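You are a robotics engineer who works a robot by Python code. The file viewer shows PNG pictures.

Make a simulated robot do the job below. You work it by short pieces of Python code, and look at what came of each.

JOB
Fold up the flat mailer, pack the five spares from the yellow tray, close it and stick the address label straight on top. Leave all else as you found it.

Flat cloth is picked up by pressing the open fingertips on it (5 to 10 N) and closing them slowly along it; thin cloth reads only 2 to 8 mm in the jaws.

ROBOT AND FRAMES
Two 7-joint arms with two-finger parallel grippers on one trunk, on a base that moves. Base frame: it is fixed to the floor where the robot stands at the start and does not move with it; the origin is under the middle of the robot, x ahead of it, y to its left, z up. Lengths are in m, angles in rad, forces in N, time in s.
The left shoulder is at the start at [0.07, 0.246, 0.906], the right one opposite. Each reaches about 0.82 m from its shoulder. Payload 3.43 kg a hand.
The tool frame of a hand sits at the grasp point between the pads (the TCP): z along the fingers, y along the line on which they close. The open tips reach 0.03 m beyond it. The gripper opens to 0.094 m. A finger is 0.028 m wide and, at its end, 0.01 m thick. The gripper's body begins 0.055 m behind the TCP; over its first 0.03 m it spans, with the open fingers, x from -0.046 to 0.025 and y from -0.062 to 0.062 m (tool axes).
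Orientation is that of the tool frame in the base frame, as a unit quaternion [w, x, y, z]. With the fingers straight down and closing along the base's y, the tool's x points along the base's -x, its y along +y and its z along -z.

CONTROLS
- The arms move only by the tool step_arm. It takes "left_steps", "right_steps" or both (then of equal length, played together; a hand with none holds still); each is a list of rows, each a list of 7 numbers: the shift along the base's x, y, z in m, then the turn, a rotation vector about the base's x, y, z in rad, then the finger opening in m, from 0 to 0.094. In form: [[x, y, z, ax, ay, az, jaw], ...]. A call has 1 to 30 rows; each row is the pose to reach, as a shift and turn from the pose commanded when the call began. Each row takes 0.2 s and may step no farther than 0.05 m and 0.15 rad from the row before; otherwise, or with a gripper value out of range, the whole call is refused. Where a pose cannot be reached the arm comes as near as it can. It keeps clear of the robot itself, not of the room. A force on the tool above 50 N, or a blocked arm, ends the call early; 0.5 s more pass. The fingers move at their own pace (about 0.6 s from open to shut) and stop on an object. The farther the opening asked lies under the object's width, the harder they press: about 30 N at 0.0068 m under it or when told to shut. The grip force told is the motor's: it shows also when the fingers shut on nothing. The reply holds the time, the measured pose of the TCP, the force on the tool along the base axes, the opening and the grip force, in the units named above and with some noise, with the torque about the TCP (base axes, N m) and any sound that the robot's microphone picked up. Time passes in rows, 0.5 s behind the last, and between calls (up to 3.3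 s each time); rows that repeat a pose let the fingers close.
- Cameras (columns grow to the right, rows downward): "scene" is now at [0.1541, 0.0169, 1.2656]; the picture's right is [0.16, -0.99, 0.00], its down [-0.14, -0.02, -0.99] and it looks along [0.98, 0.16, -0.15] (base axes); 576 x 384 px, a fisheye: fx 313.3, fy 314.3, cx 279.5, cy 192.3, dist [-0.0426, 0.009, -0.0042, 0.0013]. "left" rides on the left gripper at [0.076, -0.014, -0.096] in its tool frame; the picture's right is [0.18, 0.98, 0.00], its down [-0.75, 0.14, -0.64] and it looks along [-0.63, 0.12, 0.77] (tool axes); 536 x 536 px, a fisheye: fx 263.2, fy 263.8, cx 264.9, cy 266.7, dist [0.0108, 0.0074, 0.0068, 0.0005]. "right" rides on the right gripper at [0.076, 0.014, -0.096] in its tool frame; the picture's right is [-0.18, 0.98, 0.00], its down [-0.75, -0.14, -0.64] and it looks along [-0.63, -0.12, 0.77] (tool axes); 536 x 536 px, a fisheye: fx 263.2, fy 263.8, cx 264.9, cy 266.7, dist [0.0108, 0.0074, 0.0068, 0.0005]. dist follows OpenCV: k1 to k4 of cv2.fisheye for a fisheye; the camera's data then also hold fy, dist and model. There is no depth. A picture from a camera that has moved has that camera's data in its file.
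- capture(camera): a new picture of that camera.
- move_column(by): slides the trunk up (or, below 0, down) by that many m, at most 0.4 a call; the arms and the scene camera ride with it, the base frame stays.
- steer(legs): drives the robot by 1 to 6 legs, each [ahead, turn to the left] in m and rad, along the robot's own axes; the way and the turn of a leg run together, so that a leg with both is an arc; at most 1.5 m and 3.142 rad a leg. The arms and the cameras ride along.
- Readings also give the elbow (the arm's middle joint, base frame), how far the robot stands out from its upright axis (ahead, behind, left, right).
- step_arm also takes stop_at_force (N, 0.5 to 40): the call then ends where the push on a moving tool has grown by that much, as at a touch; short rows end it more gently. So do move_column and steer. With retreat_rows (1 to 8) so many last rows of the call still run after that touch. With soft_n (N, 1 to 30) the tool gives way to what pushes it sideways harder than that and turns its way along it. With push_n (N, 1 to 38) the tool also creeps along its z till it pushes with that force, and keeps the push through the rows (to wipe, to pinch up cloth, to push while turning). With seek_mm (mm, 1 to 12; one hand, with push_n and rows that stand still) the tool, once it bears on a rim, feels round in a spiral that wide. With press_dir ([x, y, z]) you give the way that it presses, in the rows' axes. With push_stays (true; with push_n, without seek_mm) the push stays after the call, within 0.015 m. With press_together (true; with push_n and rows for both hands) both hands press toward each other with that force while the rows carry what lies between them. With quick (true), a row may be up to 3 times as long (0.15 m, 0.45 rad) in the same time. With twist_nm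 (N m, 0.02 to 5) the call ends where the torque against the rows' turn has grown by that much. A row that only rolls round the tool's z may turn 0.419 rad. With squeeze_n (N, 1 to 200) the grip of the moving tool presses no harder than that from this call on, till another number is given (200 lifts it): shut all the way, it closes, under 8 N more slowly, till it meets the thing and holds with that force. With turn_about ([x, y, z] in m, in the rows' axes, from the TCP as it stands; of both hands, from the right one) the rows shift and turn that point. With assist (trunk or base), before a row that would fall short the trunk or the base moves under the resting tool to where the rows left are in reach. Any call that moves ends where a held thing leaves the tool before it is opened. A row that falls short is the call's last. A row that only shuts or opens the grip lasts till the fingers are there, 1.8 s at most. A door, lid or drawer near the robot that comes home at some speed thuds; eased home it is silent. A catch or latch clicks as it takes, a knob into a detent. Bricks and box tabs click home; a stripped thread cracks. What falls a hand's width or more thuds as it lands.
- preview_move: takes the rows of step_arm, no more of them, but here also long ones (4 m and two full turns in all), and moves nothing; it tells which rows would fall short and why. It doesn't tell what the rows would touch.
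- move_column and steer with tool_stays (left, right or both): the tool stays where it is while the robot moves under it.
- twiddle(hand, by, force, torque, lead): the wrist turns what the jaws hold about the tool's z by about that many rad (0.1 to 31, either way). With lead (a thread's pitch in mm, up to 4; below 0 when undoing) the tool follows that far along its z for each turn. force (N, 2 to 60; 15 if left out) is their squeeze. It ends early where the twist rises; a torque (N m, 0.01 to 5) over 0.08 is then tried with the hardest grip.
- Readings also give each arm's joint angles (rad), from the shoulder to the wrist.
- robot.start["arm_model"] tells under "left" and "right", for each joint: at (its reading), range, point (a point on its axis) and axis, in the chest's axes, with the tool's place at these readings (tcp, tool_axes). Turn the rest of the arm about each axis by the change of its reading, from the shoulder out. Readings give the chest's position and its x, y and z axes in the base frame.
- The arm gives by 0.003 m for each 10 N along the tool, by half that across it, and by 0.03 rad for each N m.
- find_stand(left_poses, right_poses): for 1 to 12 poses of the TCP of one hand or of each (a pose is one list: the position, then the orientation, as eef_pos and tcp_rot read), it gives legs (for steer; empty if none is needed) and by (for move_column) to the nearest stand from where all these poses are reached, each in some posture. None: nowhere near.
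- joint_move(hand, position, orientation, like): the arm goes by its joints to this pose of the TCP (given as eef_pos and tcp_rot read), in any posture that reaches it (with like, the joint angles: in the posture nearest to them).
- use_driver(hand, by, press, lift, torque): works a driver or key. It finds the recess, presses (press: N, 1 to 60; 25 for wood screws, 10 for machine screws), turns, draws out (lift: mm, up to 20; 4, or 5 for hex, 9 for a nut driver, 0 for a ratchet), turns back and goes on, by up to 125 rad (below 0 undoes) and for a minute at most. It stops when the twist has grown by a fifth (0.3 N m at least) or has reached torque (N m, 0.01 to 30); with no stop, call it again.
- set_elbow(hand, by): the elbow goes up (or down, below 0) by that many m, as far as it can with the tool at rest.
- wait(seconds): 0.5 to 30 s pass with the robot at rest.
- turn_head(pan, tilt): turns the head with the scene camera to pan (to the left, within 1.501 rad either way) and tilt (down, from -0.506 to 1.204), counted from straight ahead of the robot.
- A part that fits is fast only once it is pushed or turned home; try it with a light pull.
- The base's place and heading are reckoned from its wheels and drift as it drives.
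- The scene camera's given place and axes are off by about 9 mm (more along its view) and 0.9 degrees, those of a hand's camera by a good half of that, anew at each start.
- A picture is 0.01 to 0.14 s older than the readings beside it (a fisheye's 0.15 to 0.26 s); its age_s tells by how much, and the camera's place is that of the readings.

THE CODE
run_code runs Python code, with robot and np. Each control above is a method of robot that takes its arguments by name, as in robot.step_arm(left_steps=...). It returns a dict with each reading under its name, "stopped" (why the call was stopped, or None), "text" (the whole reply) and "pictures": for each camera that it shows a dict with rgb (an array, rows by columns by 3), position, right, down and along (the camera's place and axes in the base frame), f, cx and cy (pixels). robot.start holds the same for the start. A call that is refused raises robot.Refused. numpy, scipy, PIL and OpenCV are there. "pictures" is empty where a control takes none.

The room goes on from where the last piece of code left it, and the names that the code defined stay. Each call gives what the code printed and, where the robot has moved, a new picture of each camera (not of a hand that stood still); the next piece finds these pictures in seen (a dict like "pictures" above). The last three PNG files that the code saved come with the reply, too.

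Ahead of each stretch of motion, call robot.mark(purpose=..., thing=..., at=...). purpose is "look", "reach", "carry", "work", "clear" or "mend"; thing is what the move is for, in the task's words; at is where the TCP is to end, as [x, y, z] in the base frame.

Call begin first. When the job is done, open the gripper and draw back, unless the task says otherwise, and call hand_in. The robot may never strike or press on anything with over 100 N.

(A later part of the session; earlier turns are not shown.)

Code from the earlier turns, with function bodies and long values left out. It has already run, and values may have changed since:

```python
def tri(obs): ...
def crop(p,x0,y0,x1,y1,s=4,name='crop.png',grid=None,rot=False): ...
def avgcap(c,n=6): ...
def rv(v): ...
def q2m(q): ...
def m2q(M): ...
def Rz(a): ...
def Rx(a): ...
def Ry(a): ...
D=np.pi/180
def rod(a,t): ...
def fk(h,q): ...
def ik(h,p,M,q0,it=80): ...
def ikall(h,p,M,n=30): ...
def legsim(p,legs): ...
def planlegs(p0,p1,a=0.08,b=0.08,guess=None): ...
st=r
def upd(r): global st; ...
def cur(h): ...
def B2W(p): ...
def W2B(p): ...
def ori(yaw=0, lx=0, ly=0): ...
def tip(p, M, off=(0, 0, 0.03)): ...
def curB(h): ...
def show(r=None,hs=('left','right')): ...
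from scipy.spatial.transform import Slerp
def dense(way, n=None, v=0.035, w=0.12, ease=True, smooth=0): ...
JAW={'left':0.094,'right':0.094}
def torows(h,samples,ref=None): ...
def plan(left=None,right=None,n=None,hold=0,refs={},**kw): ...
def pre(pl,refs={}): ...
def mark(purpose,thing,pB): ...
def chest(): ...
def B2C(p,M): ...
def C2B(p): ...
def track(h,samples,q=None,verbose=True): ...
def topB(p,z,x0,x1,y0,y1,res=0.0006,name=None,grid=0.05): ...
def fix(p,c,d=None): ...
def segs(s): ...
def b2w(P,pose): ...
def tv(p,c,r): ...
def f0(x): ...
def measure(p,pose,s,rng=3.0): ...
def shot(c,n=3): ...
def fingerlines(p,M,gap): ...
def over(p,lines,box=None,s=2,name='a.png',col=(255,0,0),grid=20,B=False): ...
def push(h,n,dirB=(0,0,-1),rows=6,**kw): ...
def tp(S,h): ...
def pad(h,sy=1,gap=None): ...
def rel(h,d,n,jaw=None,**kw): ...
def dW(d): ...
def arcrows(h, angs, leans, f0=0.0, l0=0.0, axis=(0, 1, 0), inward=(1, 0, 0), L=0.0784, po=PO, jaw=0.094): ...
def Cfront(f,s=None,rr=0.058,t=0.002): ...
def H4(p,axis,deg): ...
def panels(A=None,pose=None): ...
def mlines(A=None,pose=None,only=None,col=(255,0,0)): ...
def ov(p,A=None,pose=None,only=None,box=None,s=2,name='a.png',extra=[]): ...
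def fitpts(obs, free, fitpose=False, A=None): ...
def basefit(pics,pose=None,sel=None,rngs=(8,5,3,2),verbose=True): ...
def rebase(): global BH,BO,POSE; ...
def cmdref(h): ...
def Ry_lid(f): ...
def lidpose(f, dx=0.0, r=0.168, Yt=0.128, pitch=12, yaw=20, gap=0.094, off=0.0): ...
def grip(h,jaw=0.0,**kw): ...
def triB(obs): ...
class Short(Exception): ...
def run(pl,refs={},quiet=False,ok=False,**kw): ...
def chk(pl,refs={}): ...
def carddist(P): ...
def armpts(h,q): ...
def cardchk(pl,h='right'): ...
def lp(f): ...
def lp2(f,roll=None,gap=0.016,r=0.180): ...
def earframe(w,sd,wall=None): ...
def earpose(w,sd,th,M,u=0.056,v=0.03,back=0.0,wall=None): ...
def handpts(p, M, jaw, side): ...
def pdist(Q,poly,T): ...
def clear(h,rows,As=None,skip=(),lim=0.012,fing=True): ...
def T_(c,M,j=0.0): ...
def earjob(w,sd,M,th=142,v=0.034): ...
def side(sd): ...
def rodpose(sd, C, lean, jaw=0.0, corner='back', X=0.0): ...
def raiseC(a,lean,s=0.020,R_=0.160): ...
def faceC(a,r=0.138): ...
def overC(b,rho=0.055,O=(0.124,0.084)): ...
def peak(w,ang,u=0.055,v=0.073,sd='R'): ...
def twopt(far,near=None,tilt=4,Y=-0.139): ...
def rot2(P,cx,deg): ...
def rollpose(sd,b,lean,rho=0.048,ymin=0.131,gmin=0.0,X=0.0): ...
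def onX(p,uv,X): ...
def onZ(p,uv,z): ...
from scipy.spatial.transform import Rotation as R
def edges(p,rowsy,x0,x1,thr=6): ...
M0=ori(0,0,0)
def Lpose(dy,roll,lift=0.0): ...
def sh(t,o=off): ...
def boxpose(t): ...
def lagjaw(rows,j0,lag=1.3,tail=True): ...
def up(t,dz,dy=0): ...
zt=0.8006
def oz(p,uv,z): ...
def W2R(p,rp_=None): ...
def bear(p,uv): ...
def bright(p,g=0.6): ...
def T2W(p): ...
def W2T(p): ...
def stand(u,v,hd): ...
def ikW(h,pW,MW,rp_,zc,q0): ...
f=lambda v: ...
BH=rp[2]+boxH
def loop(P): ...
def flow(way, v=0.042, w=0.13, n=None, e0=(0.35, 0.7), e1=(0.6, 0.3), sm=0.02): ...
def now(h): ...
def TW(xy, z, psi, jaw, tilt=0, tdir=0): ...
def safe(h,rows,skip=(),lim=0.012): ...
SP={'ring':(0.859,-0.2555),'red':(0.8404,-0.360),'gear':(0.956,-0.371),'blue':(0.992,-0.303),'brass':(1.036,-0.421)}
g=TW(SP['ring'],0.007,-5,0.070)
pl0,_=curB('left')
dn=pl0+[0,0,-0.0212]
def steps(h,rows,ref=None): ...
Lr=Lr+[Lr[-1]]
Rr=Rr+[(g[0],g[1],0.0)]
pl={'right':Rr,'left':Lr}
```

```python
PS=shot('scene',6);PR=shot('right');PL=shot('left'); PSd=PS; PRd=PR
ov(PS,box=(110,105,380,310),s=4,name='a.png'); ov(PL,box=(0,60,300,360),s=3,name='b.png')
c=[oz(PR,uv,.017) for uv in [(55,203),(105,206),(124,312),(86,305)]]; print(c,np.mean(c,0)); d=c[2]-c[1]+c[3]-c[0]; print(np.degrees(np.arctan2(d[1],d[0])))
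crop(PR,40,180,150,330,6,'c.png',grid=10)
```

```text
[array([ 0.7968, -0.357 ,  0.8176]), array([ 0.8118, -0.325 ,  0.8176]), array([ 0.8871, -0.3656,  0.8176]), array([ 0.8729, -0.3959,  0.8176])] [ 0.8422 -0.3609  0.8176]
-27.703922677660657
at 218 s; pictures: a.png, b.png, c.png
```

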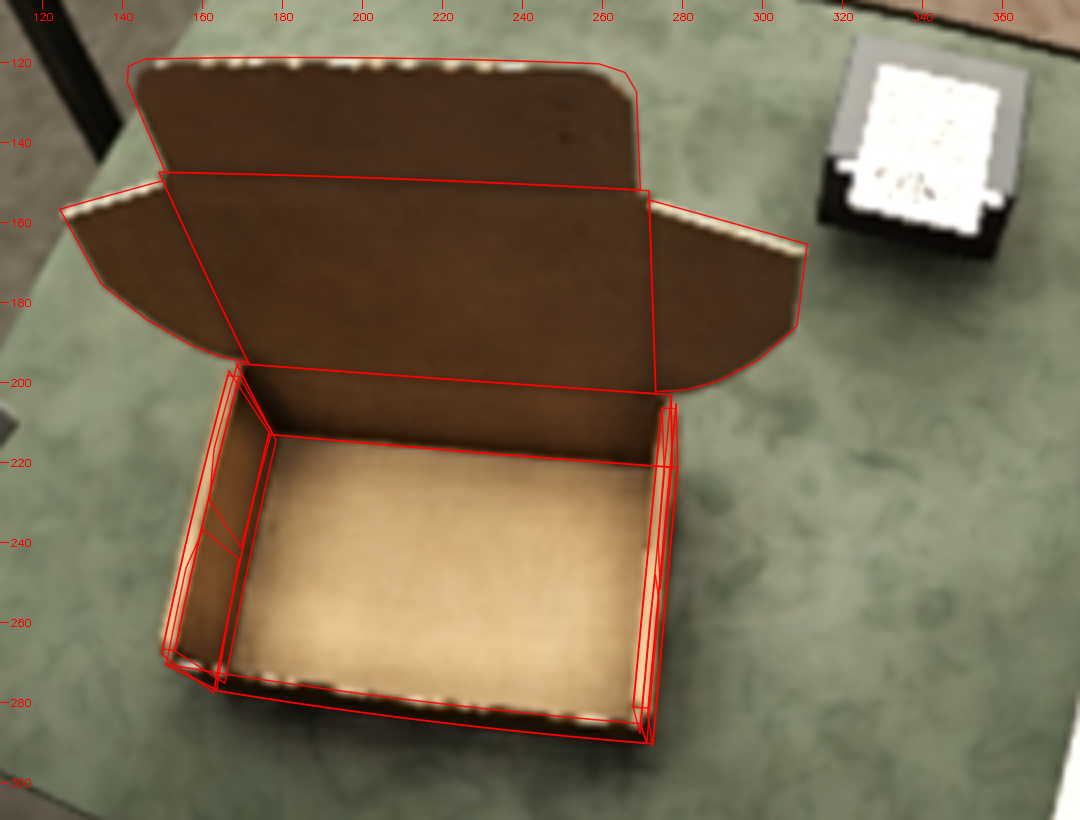

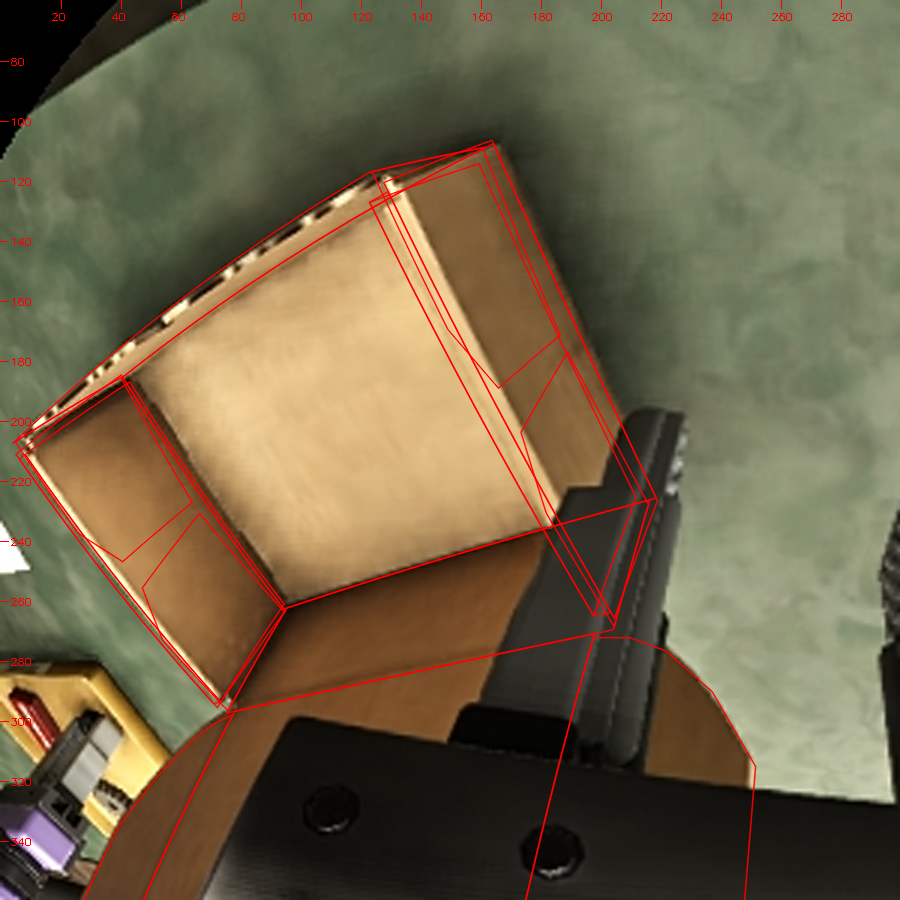

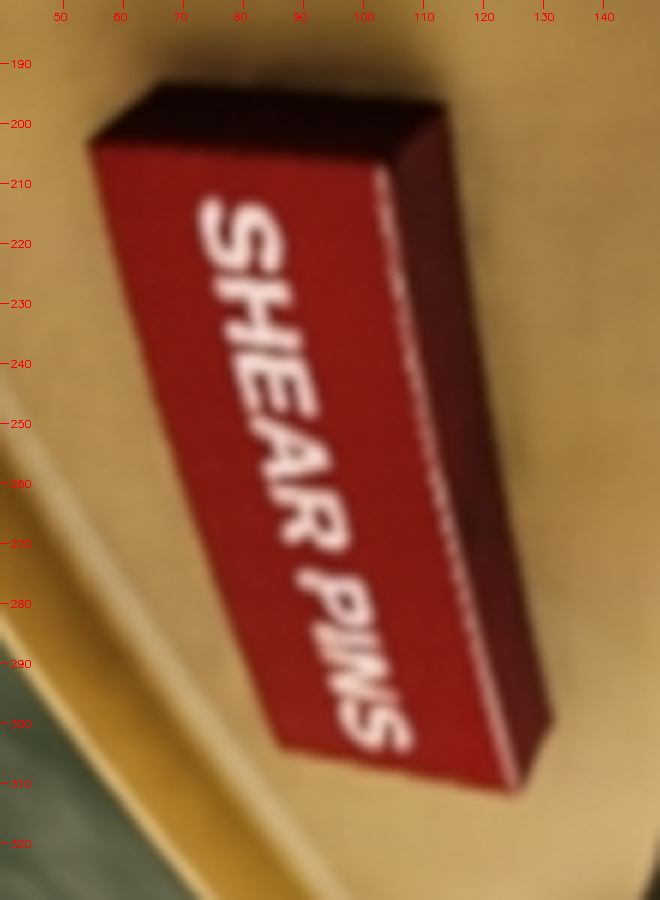

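```python
POSE=np.array([0.0005,0.0015,0]); rebase()
SP['red']=(0.8415,-0.3605)
def carry(xy,psi,dest,jaw_open,via=(),zg=0.0078,yaw=0,tilt=0):
    Md=ori(yaw,0,0)
    way=[now('right'),TW(xy,0.06,psi,0.0,tilt,-15)]+list(via)+[TW((0.835,-0.095),0.125,-4,0.0),TW((0.755,-0.05),0.13,0,0.0),T_((min(dest[0],0.02),max(dest[1]-0.02,-0.095),0.125),Md,0.0),T_((*dest,0.07),Md,0.0),T_((*dest,zg),Md,0.0)]
    rows=flow(way,v=0.045,e1=(0.7,0.4,0.15)); rows+=[rows[-1],(rows[-1][0],Md,jaw_open)]
    return rows
def fetch(xy,psi,jaw,via=(),zg=0.007,tilt=0):
    p,M,j=now('right'); t=p+M[:,2]*0.03
    way=[(p,M,j),T_((t[0],t[1],0.07),M,j),T_((min(t[0],0.02),max(t[1]-0.02,-0.095),0.125),M,j),TW((0.755,-0.05),0.13,0,jaw),TW((0.835,-0.095),0.125,-4,jaw)]+list(via)+[TW(xy,0.06,psi,jaw,tilt,-15),TW(xy,zg,psi,jaw,tilt,-15)]
    rows=flow(way,v=0.047,e1=(0.7,0.45,0.2)); return rows
Rr=carry(SP['ring'],-5,(0.027,0.008),0.054,via=[TW((0.856,-0.21),0.10,-6,0.0)])
safe('right',Rr); print(steps('right',Rr)); chk({'right':Rr})
mark('carry','spare: black ring',Rr[-1][0])
r=run({'right':Rr})
```

```text
row 17 ['fing-base 0.006']
row 18 ['fing-base 0.006']
row 19 ['fing-base 0.006']
right 20 rows; card: arm axis 0.136 hand 0.077 ikerr 0.0001 q end [ 1.54 -0.39  1.02  1.19 -1.04 -1.25  1.87]
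(np.float64(0.04421518272968964), 0.032242912331282986)
t 223.1 stopped: None
right tcp [0.0262 0.0078 0.0392] tip [0.0263 0.0077 0.0092] z [ 0.002 -0.004 -1.   ] y [ 0.005  1.    -0.004] F [-0.3 -0.9  0.9] M [ 0.    0.   -0.02] gap 0.0537 0.0
    q [1.459, -0.347, 1.11, 1.199, -1.136, -1.349, 1.925] elb [-0.014 -0.296  0.37 ]
  >> right joints allow a turn about the tool's z of: [1.047, -4.887]
at 223 s; pictures: scene, right
```

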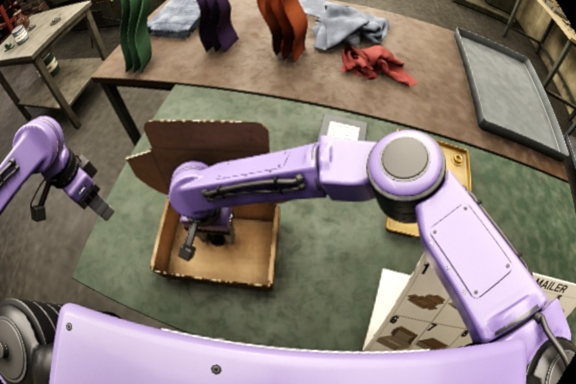

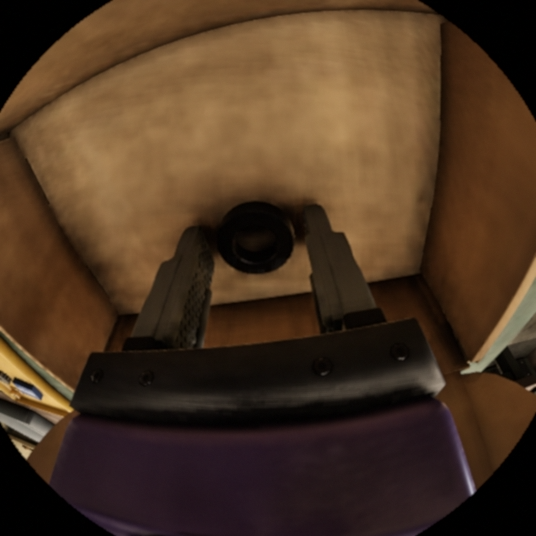

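```python
Rr=fetch(SP['red'],-27,0.058,via=[TW((0.85,-0.30),0.10,-22,0.058)]); Rr+=[(Rr[-1][0],Rr[-1][1],0.0)]
safe('right',Rr,skip=('base',)); print(steps('right',Rr)); chk({'right':Rr})
mark('reach','spare: red packet of shear pins',Rr[-1][0])
r=run({'right':Rr})
PR=shot('right'); PRe=PR; crop(PR,130,150,400,360,4,'a.png',grid=10)
```

```text
right 21 rows; card: arm axis 0.097 hand 0.074 ikerr 0.0001 q end [ 1.64  1.22  0.97  1.72 -1.3  -1.21  1.32]
(np.float64(0.04441111469387457), 0.06738131464235572)
t 228.7 stopped: None
right tcp [ 0.1084 -0.5703  0.0361] tip [ 0.1083 -0.5704  0.0061] z [-0.002 -0.001 -1.   ] y [ 0.47   0.883 -0.002] F [ 1.2 -0.6 -0.6] M [-0.04 -0.01  0.01] gap 0.0355 14.6
    q [1.648, 1.211, 0.949, 1.717, -1.3, -1.204, 1.314] elb [-0.153 -0.68   0.401]
  >> right joints allow a turn about the tool's z of: [1.745, -4.363]
at 229 s; pictures: scene, right, a.png
```

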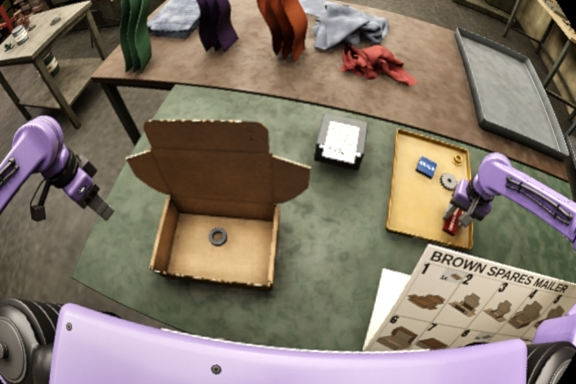

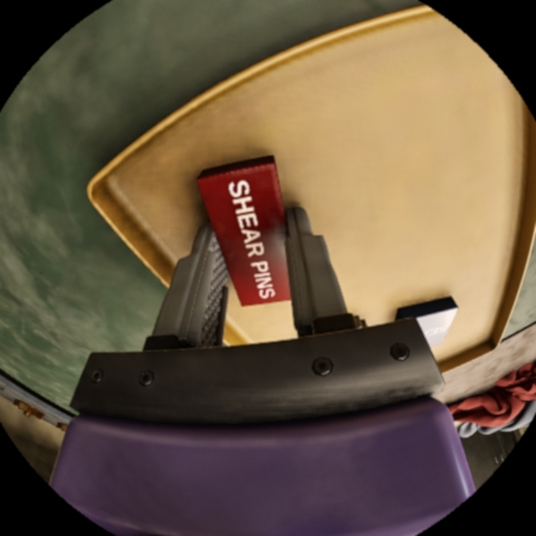

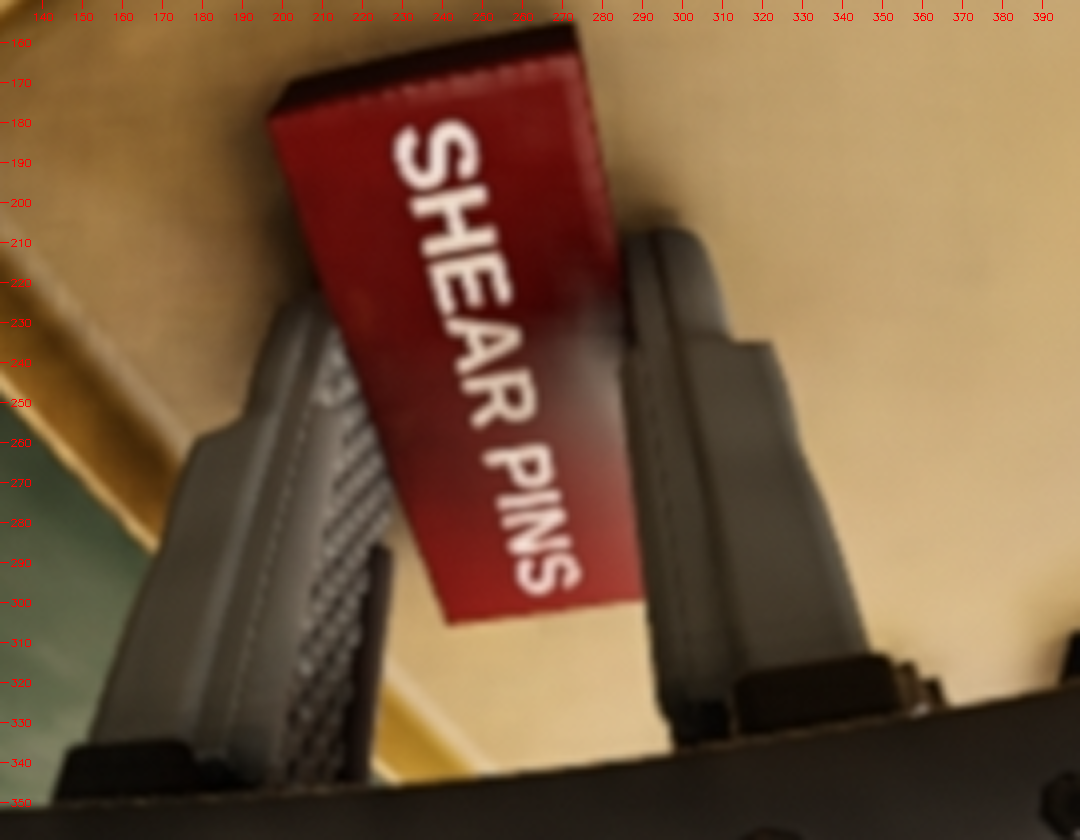

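```python
Rr=carry(SP['red'],-27,(0.002,0.066),0.048,via=[TW((0.852,-0.25),0.105,-18,0.0)],zg=0.0068)
safe('right',Rr,skip=('base',),lim=0.009); print(steps('right',Rr)); chk({'right':Rr})
mark('carry','spare: red packet of shear pins',Rr[-1][0])
r=run({'right':Rr})
```

```text
right 24 rows; card: arm axis 0.074 hand 0.075 ikerr 0.0408 q end [ 0.84 -0.39  1.73  1.02 -1.76 -1.93  2.04]
(np.float64(0.04310882407118511), 0.06700389638561295)
right hand would fall short: row 19, 20, 21, 22, 23, 24 (row 19: the arm would meet the robot's body; short by 0.041 m and 0.0 rad; no clear posture reaches the last pose from here; it does with the tool turned by [0.175, 0.192, 0.0] rad about the base axes; with assist the robot looks for a place from which the rows are in reach)
Traceback (most recent call last):
  File "code125", line 2, in <module>
    safe('right',Rr,skip=('base',),lim=0.009); print(steps('right',Rr)); chk({'right':Rr})
                                                                         ~~~^^^^^^^^^^^^^^
  File "code43", line 13, in chk
    if 'every row is in reach' not in r['text']: print(r['text']); raise Short()
                                                                   ^^^^^^^^^^^^^
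Short
at 229 s; pictures: scene
```

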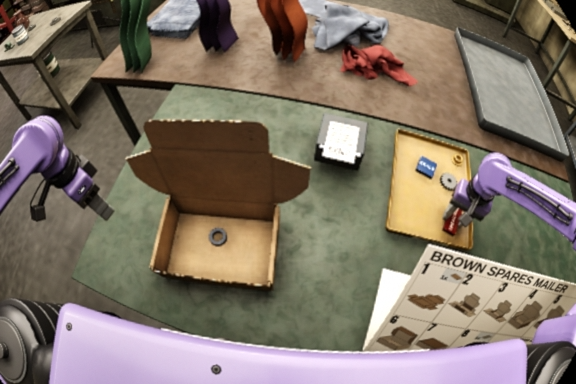

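```python
def carry(xy,psi,dest,jaw_open,via=(),zg=0.0078,yaw=0,tilt=0,lx=0,ly=0):
    Md=ori(yaw,lx,ly)
    way=[now('right'),TW(xy,0.06,psi,0.0,tilt,-15)]+list(via)+[TW((0.835,-0.095),0.125,-4,0.0),TW((0.755,-0.05),0.13,0,0.0),T_((min(dest[0],0.02),max(dest[1]-0.02,-0.095),0.125),Md,0.0),T_((*dest,0.07),Md,0.0),T_((*dest,zg),Md,0.0)]
    rows=flow(way,v=0.045,e1=(0.7,0.4,0.15)); rows+=[rows[-1],(rows[-1][0],Md,jaw_open)]
    return rows
for ly in (-12,-16):
    Rr=carry(SP['red'],-27,(-0.006,0.060),0.048,via=[TW((0.852,-0.25),0.105,-18,0.0)],zg=0.0068+0.027*np.sin(-ly*D),ly=ly,lx=3)
    safe('right',Rr,skip=('base',),lim=0.009); print(steps('right',Rr)); pre({'right':Rr})
o=track('right',Rr,verbose=False); print([round(carddist(armpts('right',q)),3) for q,e in o]); print([q[1].round(2) for q,e in o])
```

```text
right 23 rows; card: arm axis 0.101 hand 0.075 ikerr 0.0001 q end [ 1.4  -0.34  1.16  1.23 -1.24 -1.15  1.88]
(np.float64(0.044561114859921744), 0.06926118694333275)
every row is in reach
right 23 rows; card: arm axis 0.101 hand 0.075 ikerr 0.0001 q end [ 1.39 -0.28  1.18  1.3  -1.31 -1.08  1.87]
(np.float64(0.04435771938392772), 0.06894505005738351)
every row is in reach
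[np.float64(0.101), np.float64(0.111), np.float64(0.125), np.float64(0.139), np.float64(0.153), np.float64(0.161), np.float64(0.167), np.float64(0.167), np.float64(0.154), np.float64(0.141), np.float64(0.144), np.float64(0.153), np.float64(0.16), np.float64(0.166), np.float64(0.162), np.float64(0.155), np.float64(0.143), np.float64(0.124), np.float64(0.111), np.float64(0.104), np.float64(0.101), np.float64(0.101), np.float64(0.101)]
[np.float64(1.24), np.float64(1.28), np.float64(1.23), np.float64(1.15), np.float64(1.06), np.float64(0.96), np.float64(0.85), np.float64(0.73), np.float64(0.68), np.float64(0.63), np.float64(0.53), np.float64(0.41), np.float64(0.29), np.float64(0.17), np.float64(0.06), np.float64(-0.06), np.float64(-0.18), np.float64(-0.24), np.float64(-0.27), np.float64(-0.28), np.float64(-0.28), np.float64(-0.28), np.float64(-0.28)]
at 229 s; pictures: scene
```

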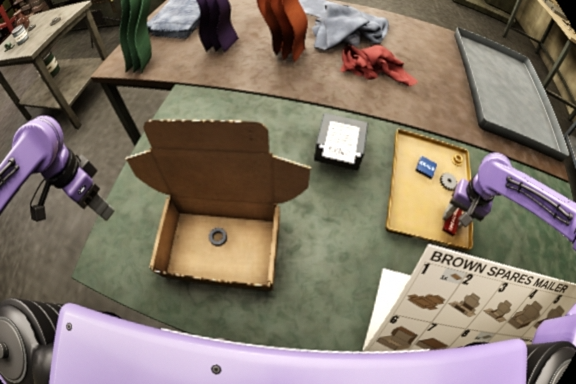

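```python
Rr=carry(SP['red'],-27,(-0.006,0.060),0.047,via=[TW((0.852,-0.25),0.105,-18,0.0)],zg=0.0112,ly=-13)
safe('right',Rr,skip=('base',),lim=0.009); chk({'right':Rr})
mark('carry','spare: red packet of shear pins',Rr[-1][0])
r=run({'right':Rr}); print(carddist(armpts('right',np.array(st['right_joint angles']))))
```

```text
right 23 rows; card: arm axis 0.101 hand 0.075 ikerr 0.0001 q end [ 1.42 -0.34  1.15  1.29 -1.33 -1.11  1.95]
t 233.6 stopped: None
right tcp [-0.0058  0.0532  0.0385] tip [-0.0058  0.0601  0.0093] z [-0.001  0.229 -0.974] y [0.005 0.974 0.229] F [ 0.3 -0.3  0. ] M [-0.02  0.   -0.01] gap 0.0475 0.0
    q [1.41, -0.326, 1.154, 1.297, -1.347, -1.112, 1.963] elb [-0.013 -0.301  0.356]
  >> right joints allow a turn about the tool's z of: [1.047, -4.887]
0.1087608015199369
at 234 s; pictures: scene, right
```

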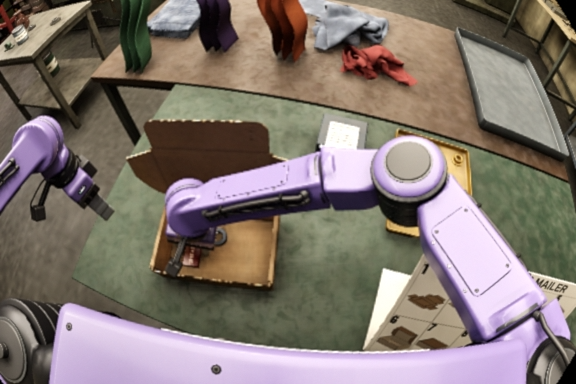

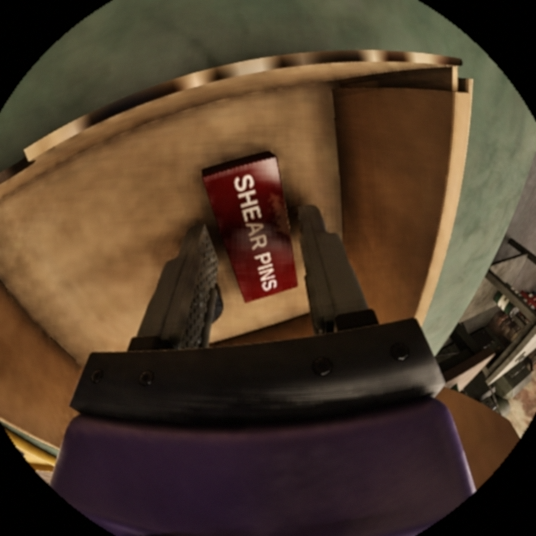

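```python
def fetch(xy,psi,jaw,via=(),zg=0.007,tilt=0):
    p,M,j=now('right'); t=p+M[:,2]*0.03
    way=[(p,M,j),T_((t[0],t[1]-0.06*M[1,2],0.07),M,j),T_((min(t[0],0.02),max(t[1]-0.04,-0.095),0.125),M,j),TW((0.755,-0.05),0.13,0,jaw),TW((0.835,-0.095),0.125,-2,jaw)]+list(via)+[TW(xy,0.06,psi,jaw,tilt,-15),TW(xy,zg,psi,jaw,tilt,-15)]
    return flow(way,v=0.047,e1=(0.7,0.45,0.2))
Rr=fetch(SP['gear'],28,0.072,via=[TW((0.90,-0.25),0.115,10,0.072),TW((0.95,-0.355),0.09,25,0.072)]); Rr+=[(Rr[-1][0],Rr[-1][1],0.0)]
safe('right',Rr,skip=('base',),lim=0.009); print(steps('right',Rr)); chk({'right':Rr})
o=track('right',Rr,verbose=False); print([float(round(carddist(armpts('right',q)),3)) for q,e in o])
```

```text
right 22 rows; card: arm axis 0.111 hand 0.084 ikerr 0.0001 q end [ 1.43  0.88  1.22  1.14 -1.09 -1.32  0.13]
(np.float64(0.0462185299355587), 0.10172526197267062)
[0.113, 0.126, 0.145, 0.16, 0.166, 0.166, 0.159, 0.15, 0.142, 0.144, 0.16, 0.171, 0.167, 0.163, 0.159, 0.153, 0.146, 0.133, 0.121, 0.114, 0.111, 0.111]
at 234 s; pictures: scene
```

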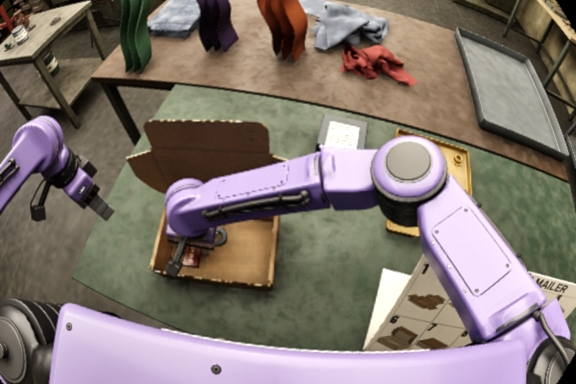

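```python
mark('reach','spare: grey gear',Rr[-1][0])
r=run({'right':Rr}); print(carddist(armpts('right',np.array(st['right_joint angles']))))
PR=shot('right'); PRf=PR; crop(PR,60,150,460,360,3,'a.png',grid=20)
```

```text
t 239.3 stopped: None
right tcp [ 0.2228 -0.5852  0.0367] tip [ 0.2228 -0.5851  0.0067] z [ 0.002  0.002 -1.   ] y [-0.449  0.893  0.001] F [ 0.1 -0.6  0. ] M [ 0.01 -0.01 -0.02] gap 0.0531 15.1
    q [1.44, 0.888, 1.211, 1.147, -1.082, -1.314, 0.127] elb [-0.081 -0.625  0.371]
  >> right joints allow a turn about the tool's z of: [2.967, -3.142]
0.11097403347417452
at 239 s; pictures: scene, right, a.png
```

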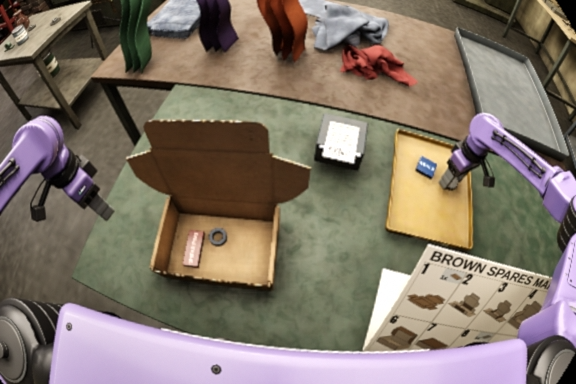

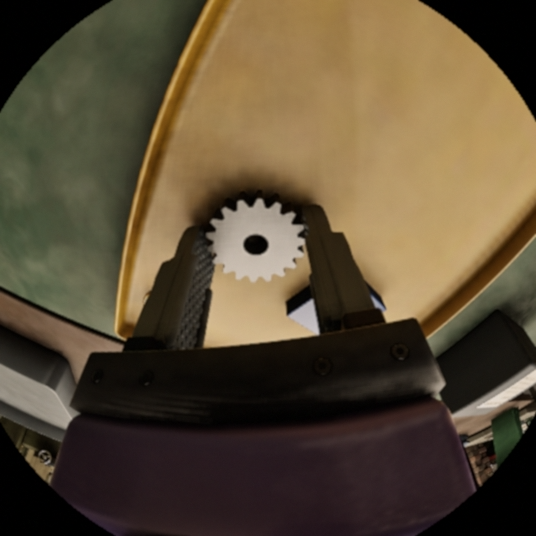

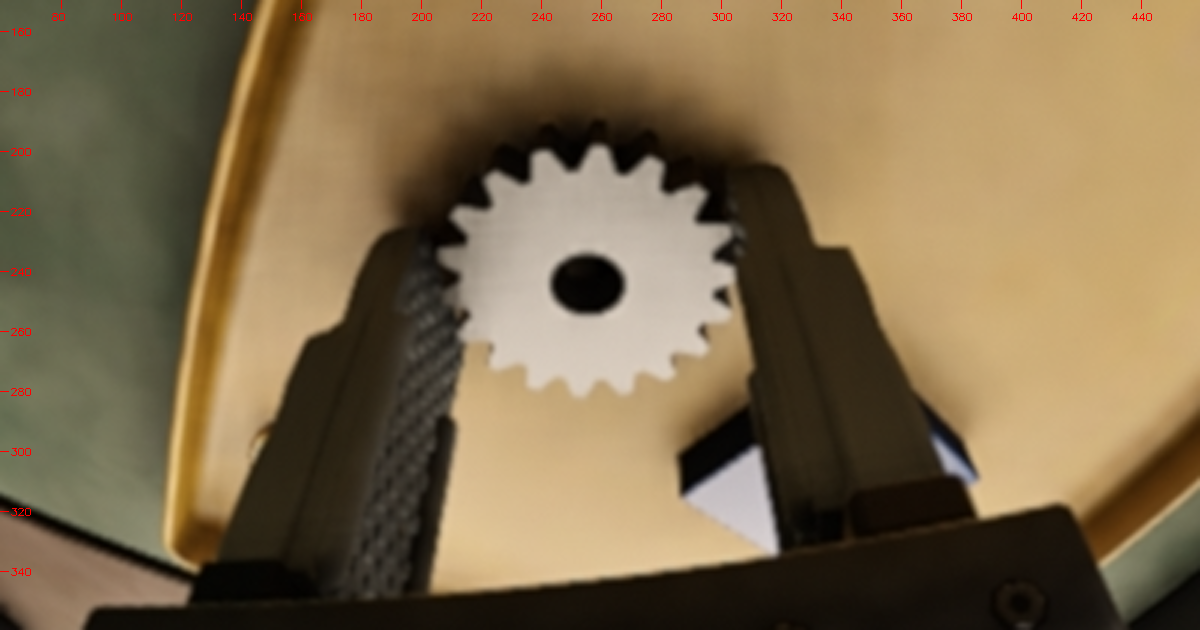

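```python
Rr=carry(SP['gear'],28,(-0.029,-0.060),0.064,via=[TW((0.935,-0.32),0.10,20,0.0),TW((0.885,-0.21),0.118,6,0.0)],zg=0.0072)
safe('right',Rr,skip=('base',),lim=0.008); print(steps('right',Rr)); chk({'right':Rr})
mark('carry','spare: grey gear',Rr[-1][0])
r=run({'right':Rr}); print(carddist(armpts('right',np.array(st['right_joint angles']))))
PS=shot('scene',6); crop(PS,380,120,480,255,8,'a.png',grid=10)
```

```text
right 22 rows; card: arm axis 0.116 hand 0.084 ikerr 0.0001 q end [ 1.56 -0.15  1.06  1.65 -1.28 -1.26  2.14]
(np.float64(0.04373736685611215), 0.0904866501665948)
t 241.4 stopped: stopped in row 9 (right hand): the held thing left the tool; the commanded pose is now the measured one
right tcp [ 0.151  -0.4087  0.1503] tip [ 0.1511 -0.4089  0.1203] z [ 0.004 -0.008 -1.   ] y [-0.065  0.998 -0.008] F [-0.8 -0.5 -0.2] M [0.01 0.03 0.02] gap 0.0187 0.1
    q [1.798, 0.899, 1.11, 1.826, -1.077, -1.504, 1.239] elb [-0.079 -0.631  0.439]
  >> right joints allow a turn about the tool's z of: [3.142, -4.363] | stopped in row 9 (right hand): the held thing left the tool; the commanded pose is now the measured one
Traceback (most recent call last):
  File "code130", line 4, in <module>
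    r=run({'right':Rr}); print(carddist(armpts('right',np.array(st['right_joint angles']))))
  File "code43", line 9, in run
    if bad and not ok: raise Short()
                       ^^^^^^^^^^^^^
Short
at 241 s; pictures: scene, right
```

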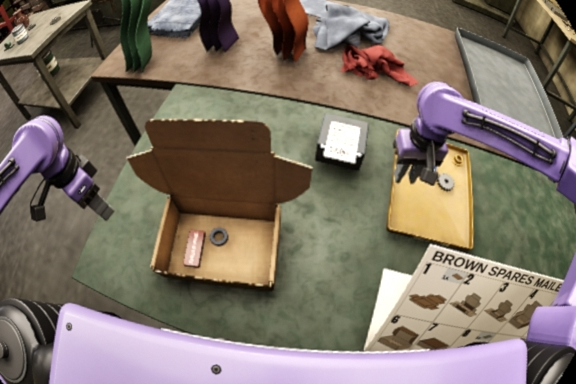

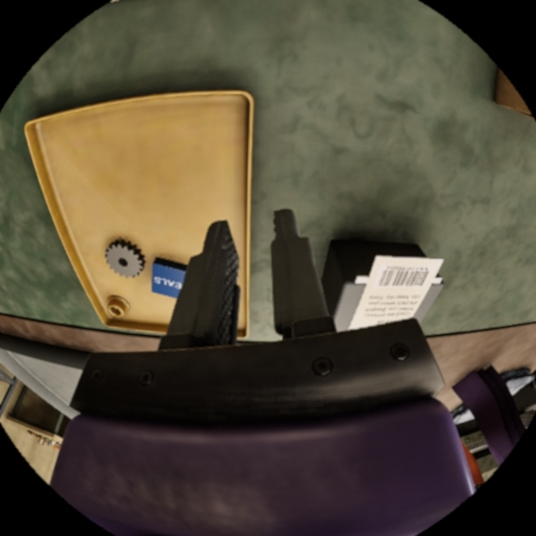

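```python
JAW['right']=0.0187
print(st['text'])
PR=shot('right',8); PS=shot('scene',6); PRg=PR; PSg=PS
crop(PR,80,220,200,340,8,'a.png',grid=10); crop(PR,315,225,460,340,7,'b.png',grid=10); crop(PS,410,140,480,200,10,'c.png',grid=10)
```

```text
clock: 241.4
left_eef_pos: [0.714, 0.4315, 0.997]
left_tcp_rot: [0.009, 0.231, 0.972, -0.033]
left_contact_force: [-0.9, 0.2, 0.2]
left_moment: [0.04, 0.0, 0.02]
left_finger_gap: 0.04
left_gripper_force: 0.0
left_joint angles: [1.731, 1.847, 1.353, 2.3, -1.002, -1.838, 0.567]
left_elbow: [0.3981, 0.5651, 1.1952]
right_eef_pos: [0.8799, -0.197, 0.9509]
right_tcp_rot: [0.002, -0.044, 0.999, -0.004]
right_contact_force: [-0.8, -0.5, -0.2]
right_moment: [0.01, 0.03, 0.02]
right_finger_gap: 0.0187
right_gripper_force: 0.1
right_joint angles: [1.798, 0.899, 1.11, 1.826, -1.077, -1.504, 1.239]
right_elbow: [0.6549, -0.4244, 1.2397]
right joints allow a turn about the tool's z of: [3.142, -4.363]
trunk travel left (down, up): [-0.79, 0.05]
robot x, y, heading: [0.3831, 0.0337, 0.003]
stands out: [0.55, 0.272, 0.597, 0.535]
chest position: [0.3832, 0.0307, 1.2088]
chest axes: [[1.0, 0.0034, -0.0003], [-0.0034, 1.0, 0.0018], [0.0003, -0.0018, 1.0]]
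head pan, tilt: [0.098, 1.049]
stopped in row 9 (right hand): the held thing left the tool; the commanded pose is now the measured one
at 242 s; pictures: a.png, b.png, c.png
```

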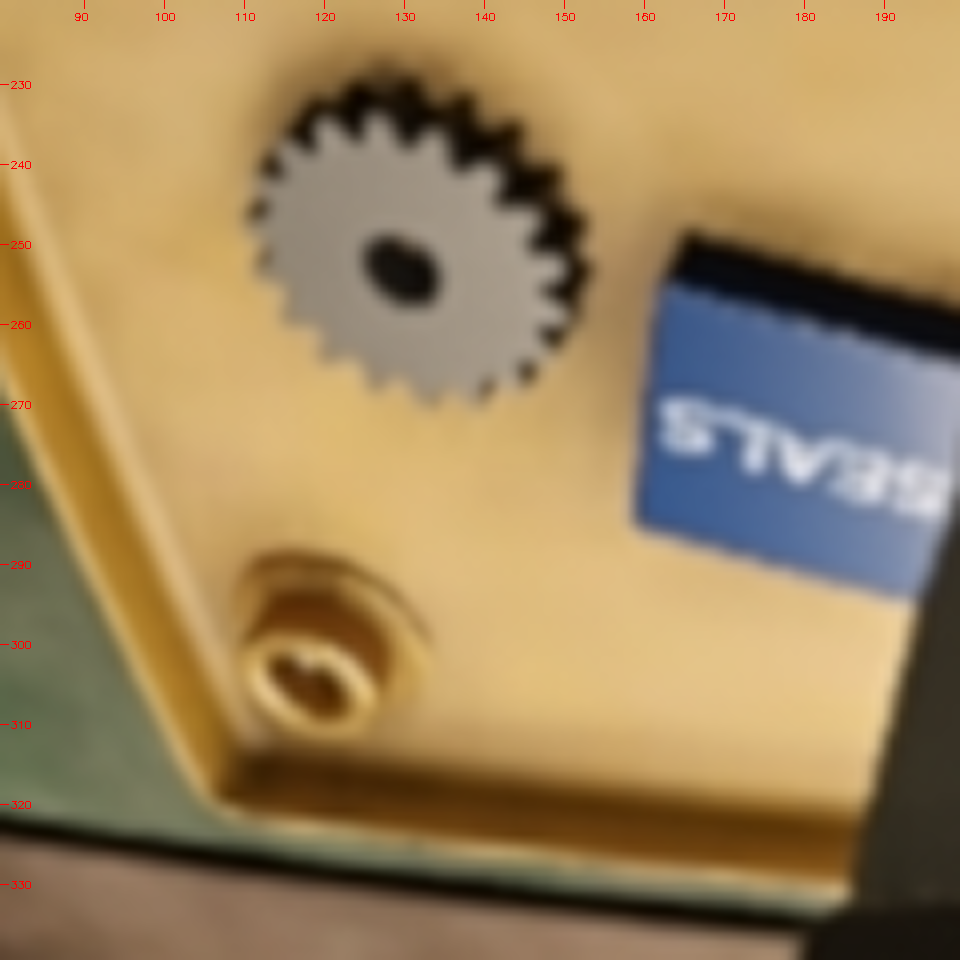

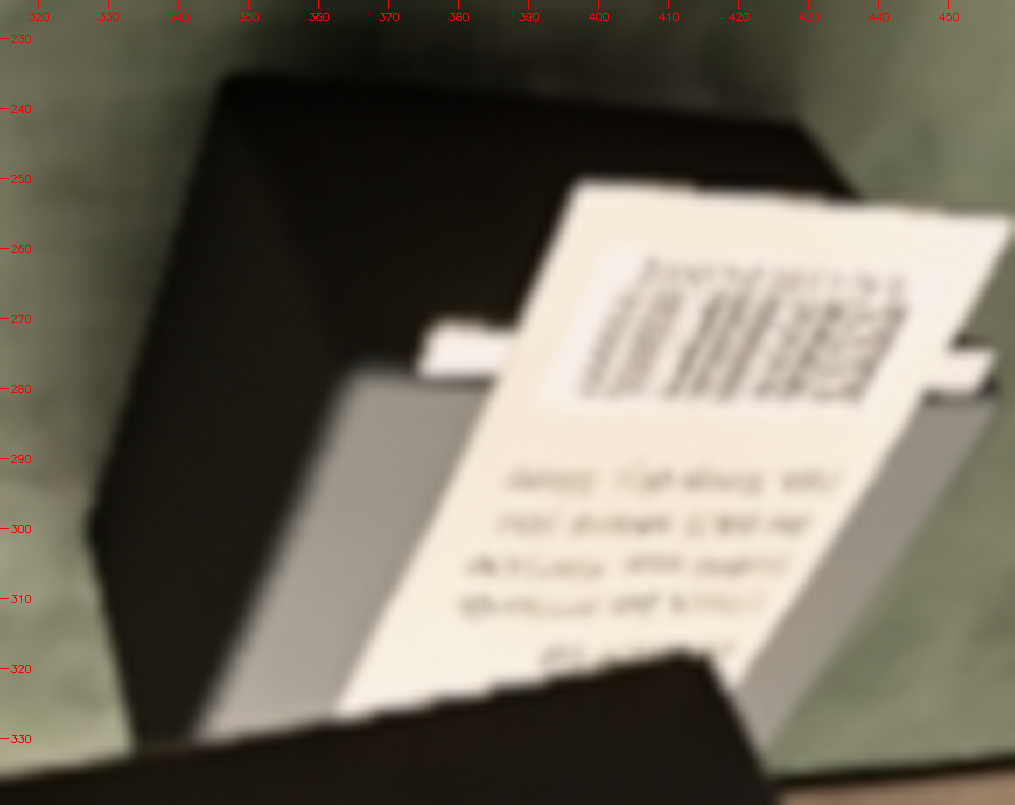

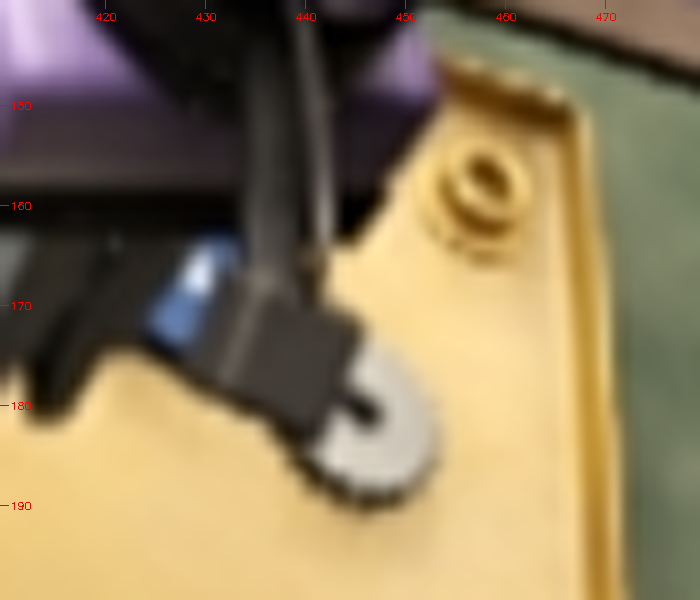

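```python
def tr(n,*obs):
    X,res=tri(obs); print(n,X.round(4),'h %.4f'%(X[2]-zt),res); return X
gear=tr('gear',(PR,(129.6,253.4)),(PS,(446,180.7))); print(oz(PR,(129.6,253.4),.015))
br=tr('brass top',(PR,(118.3,305)),(PS,(458.1,157.3)))
print('brass dia',np.linalg.norm(oz(PR,(110.3,301),br[2]-zt)-oz(PR,(126.5,308.5),br[2]-zt)),'flange',np.linalg.norm(oz(PR,(109,294),.005)-oz(PR,(133.3,303),.005)),(oz(PR,(109,294),.005)+oz(PR,(133.3,303),.005))/2)
print('blue',[oz(PR,uv,.018) for uv in [(162.3,254.3),(158.7,285),(199,264.5),(194,294.5)]])
tr('trayBR',(PR,(106,320)),(PS,(467,149)))
print('right rim',oz(PR,(80,262),.02),oz(PR,(103,317),.02),'back rim',oz(PR,(115,322),.02),oz(PR,(180,330.5),.02))
crop(PSd,310,108,375,175,14,'a.png',grid=10)
```

```text
gear [ 0.9506 -0.3574  0.8187] h 0.0181 [[0.0, -0.1], [0.0, -0.0]]
[ 0.9528 -0.3599  0.8156]
brass top [ 1.0362 -0.4186  0.8195] h 0.0189 [[0.4, 0.4], [0.2, 0.3]]
brass dia 0.02630057033602122 flange 0.03999524971793518 [ 1.0362 -0.4205  0.8056]
blue [array([ 0.9573, -0.3161,  0.8186]), array([ 1.0031, -0.3384,  0.8186]), array([ 0.9766, -0.2768,  0.8186]), array([ 1.0234, -0.2964,  0.8186])]
trayBR [ 1.0731 -0.4638  0.8183] h 0.0177 [[1.2, 1.2], [0.5, 0.8]]
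right rim [ 0.9527 -0.4385  0.8206] [ 1.06   -0.4633  0.8206] back rim [ 1.0722 -0.4461  0.8206] [ 1.0945 -0.3401  0.8206]
at 242 s; pictures: a.png
```

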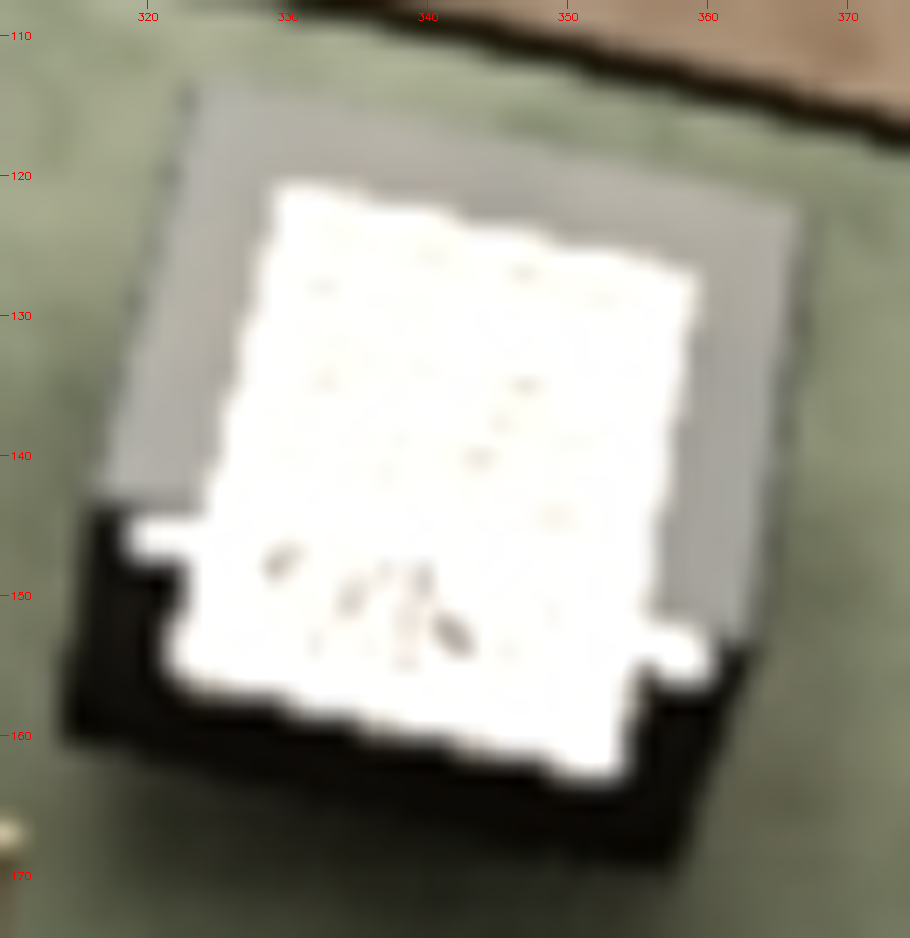

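```python
SP['gear']=(0.9522,-0.3598); SP['brass']=(1.0365,-0.4200); SP['blue']=(0.9905,-0.3055)
g=TW(SP['gear'],0.0042,35,0.072)
Rr=flow([now('right'),TW((0.925,-0.30),0.10,22,0.072),TW(SP['gear'],0.055,35,0.072),g],v=0.04,e1=(0.7,0.45,0.2)); Rr+=[Rr[-1],(g[0],g[1],0.0)]
safe('right',Rr); print(steps('right',Rr)); chk({'right':Rr})
mark('mend','spare: grey gear',g[0])
r=run({'right':Rr},squeeze_n=200)
PR=shot('right'); crop(PR,60,150,460,360,3,'a.png',grid=20)
```

```text
right 11 rows; card: arm axis 0.111 hand 0.116 ikerr 0.0001 q end [ 1.44  0.89  1.2   1.19 -1.11 -1.31  0.06]
(np.float64(0.03754673215189647), 0.10653633302244173)
t 245.2 stopped: None
right tcp [ 0.2177 -0.5717  0.0358] tip [ 0.2177 -0.5717  0.0058] z [ 0.002  0.001 -1.   ] y [-0.557  0.831 -0.001] F [-0.4 -0.2  0.8] M [-0.02  0.    0.  ] gap 0.0533 29.9
    q [1.429, 0.887, 1.22, 1.187, -1.112, -1.306, 0.049] elb [-0.078 -0.628  0.37 ]
  >> right joints allow a turn about the tool's z of: [3.84, -3.142]
at 245 s; pictures: scene, right, a.png
```

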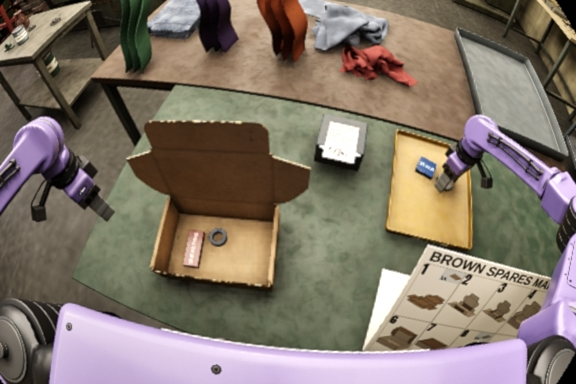

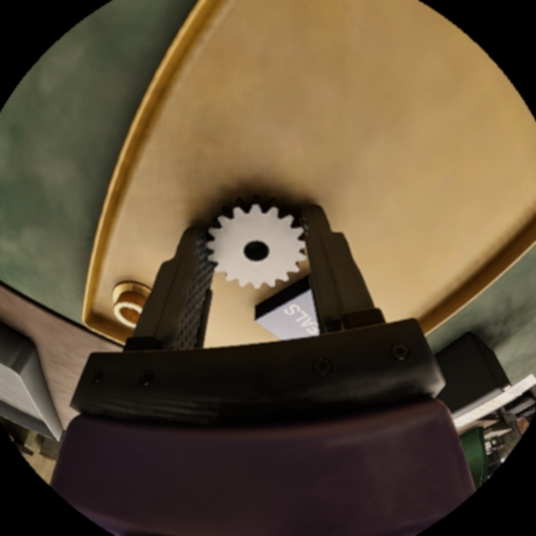

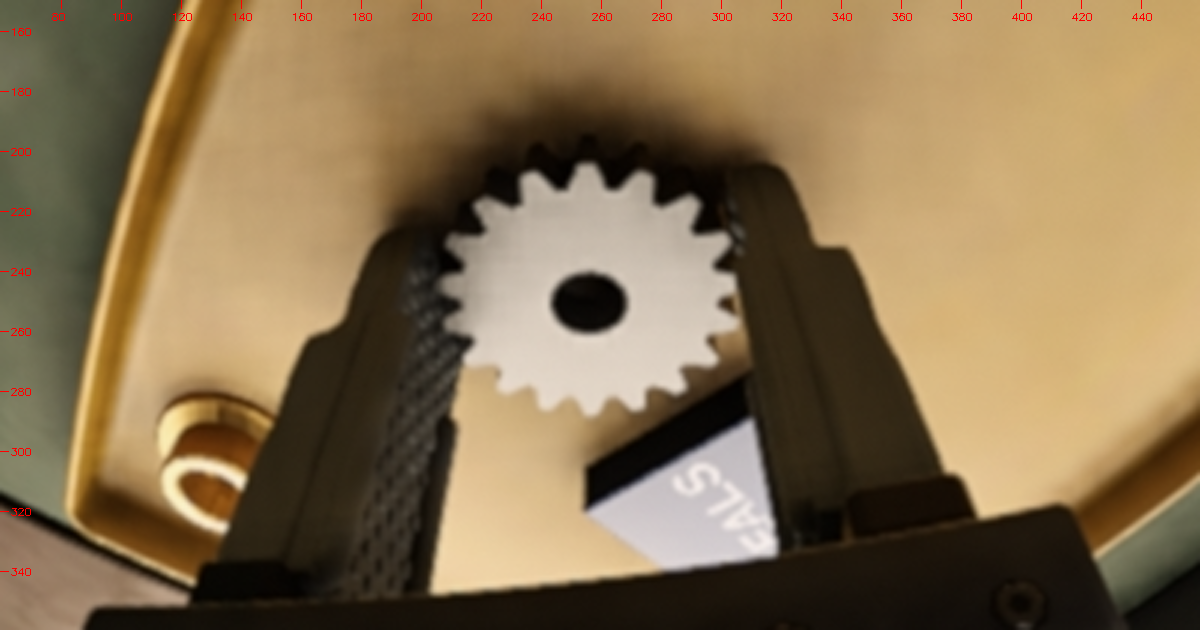

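```python
Rr=[TW(SP['gear'],z,35,0.0) for z in (0.007,0.013,0.022,0.031,0.036)]
mark('carry','spare: grey gear',tip((-0.029,-0.060,0.006),M0)[0])
r=run({'right':Rr})
PR=shot('right'); crop(PR,60,150,460,360,3,'a.png',grid=20)
```

```text
t 246.8 stopped: None
right tcp [ 0.2208 -0.5733  0.0643] tip [ 0.2209 -0.5732  0.0343] z [ 0.001  0.002 -1.   ] y [-0.557  0.831  0.001] F [-0.4 -1.  -2.4] M [0.   0.01 0.02] gap 0.0533 29.9
    q [1.499, 0.918, 1.208, 1.236, -1.08, -1.368, 0.08] elb [-0.083 -0.631  0.386]
  >> right joints allow a turn about the tool's z of: [3.84, -3.142]
at 247 s; pictures: scene, right, a.png
```

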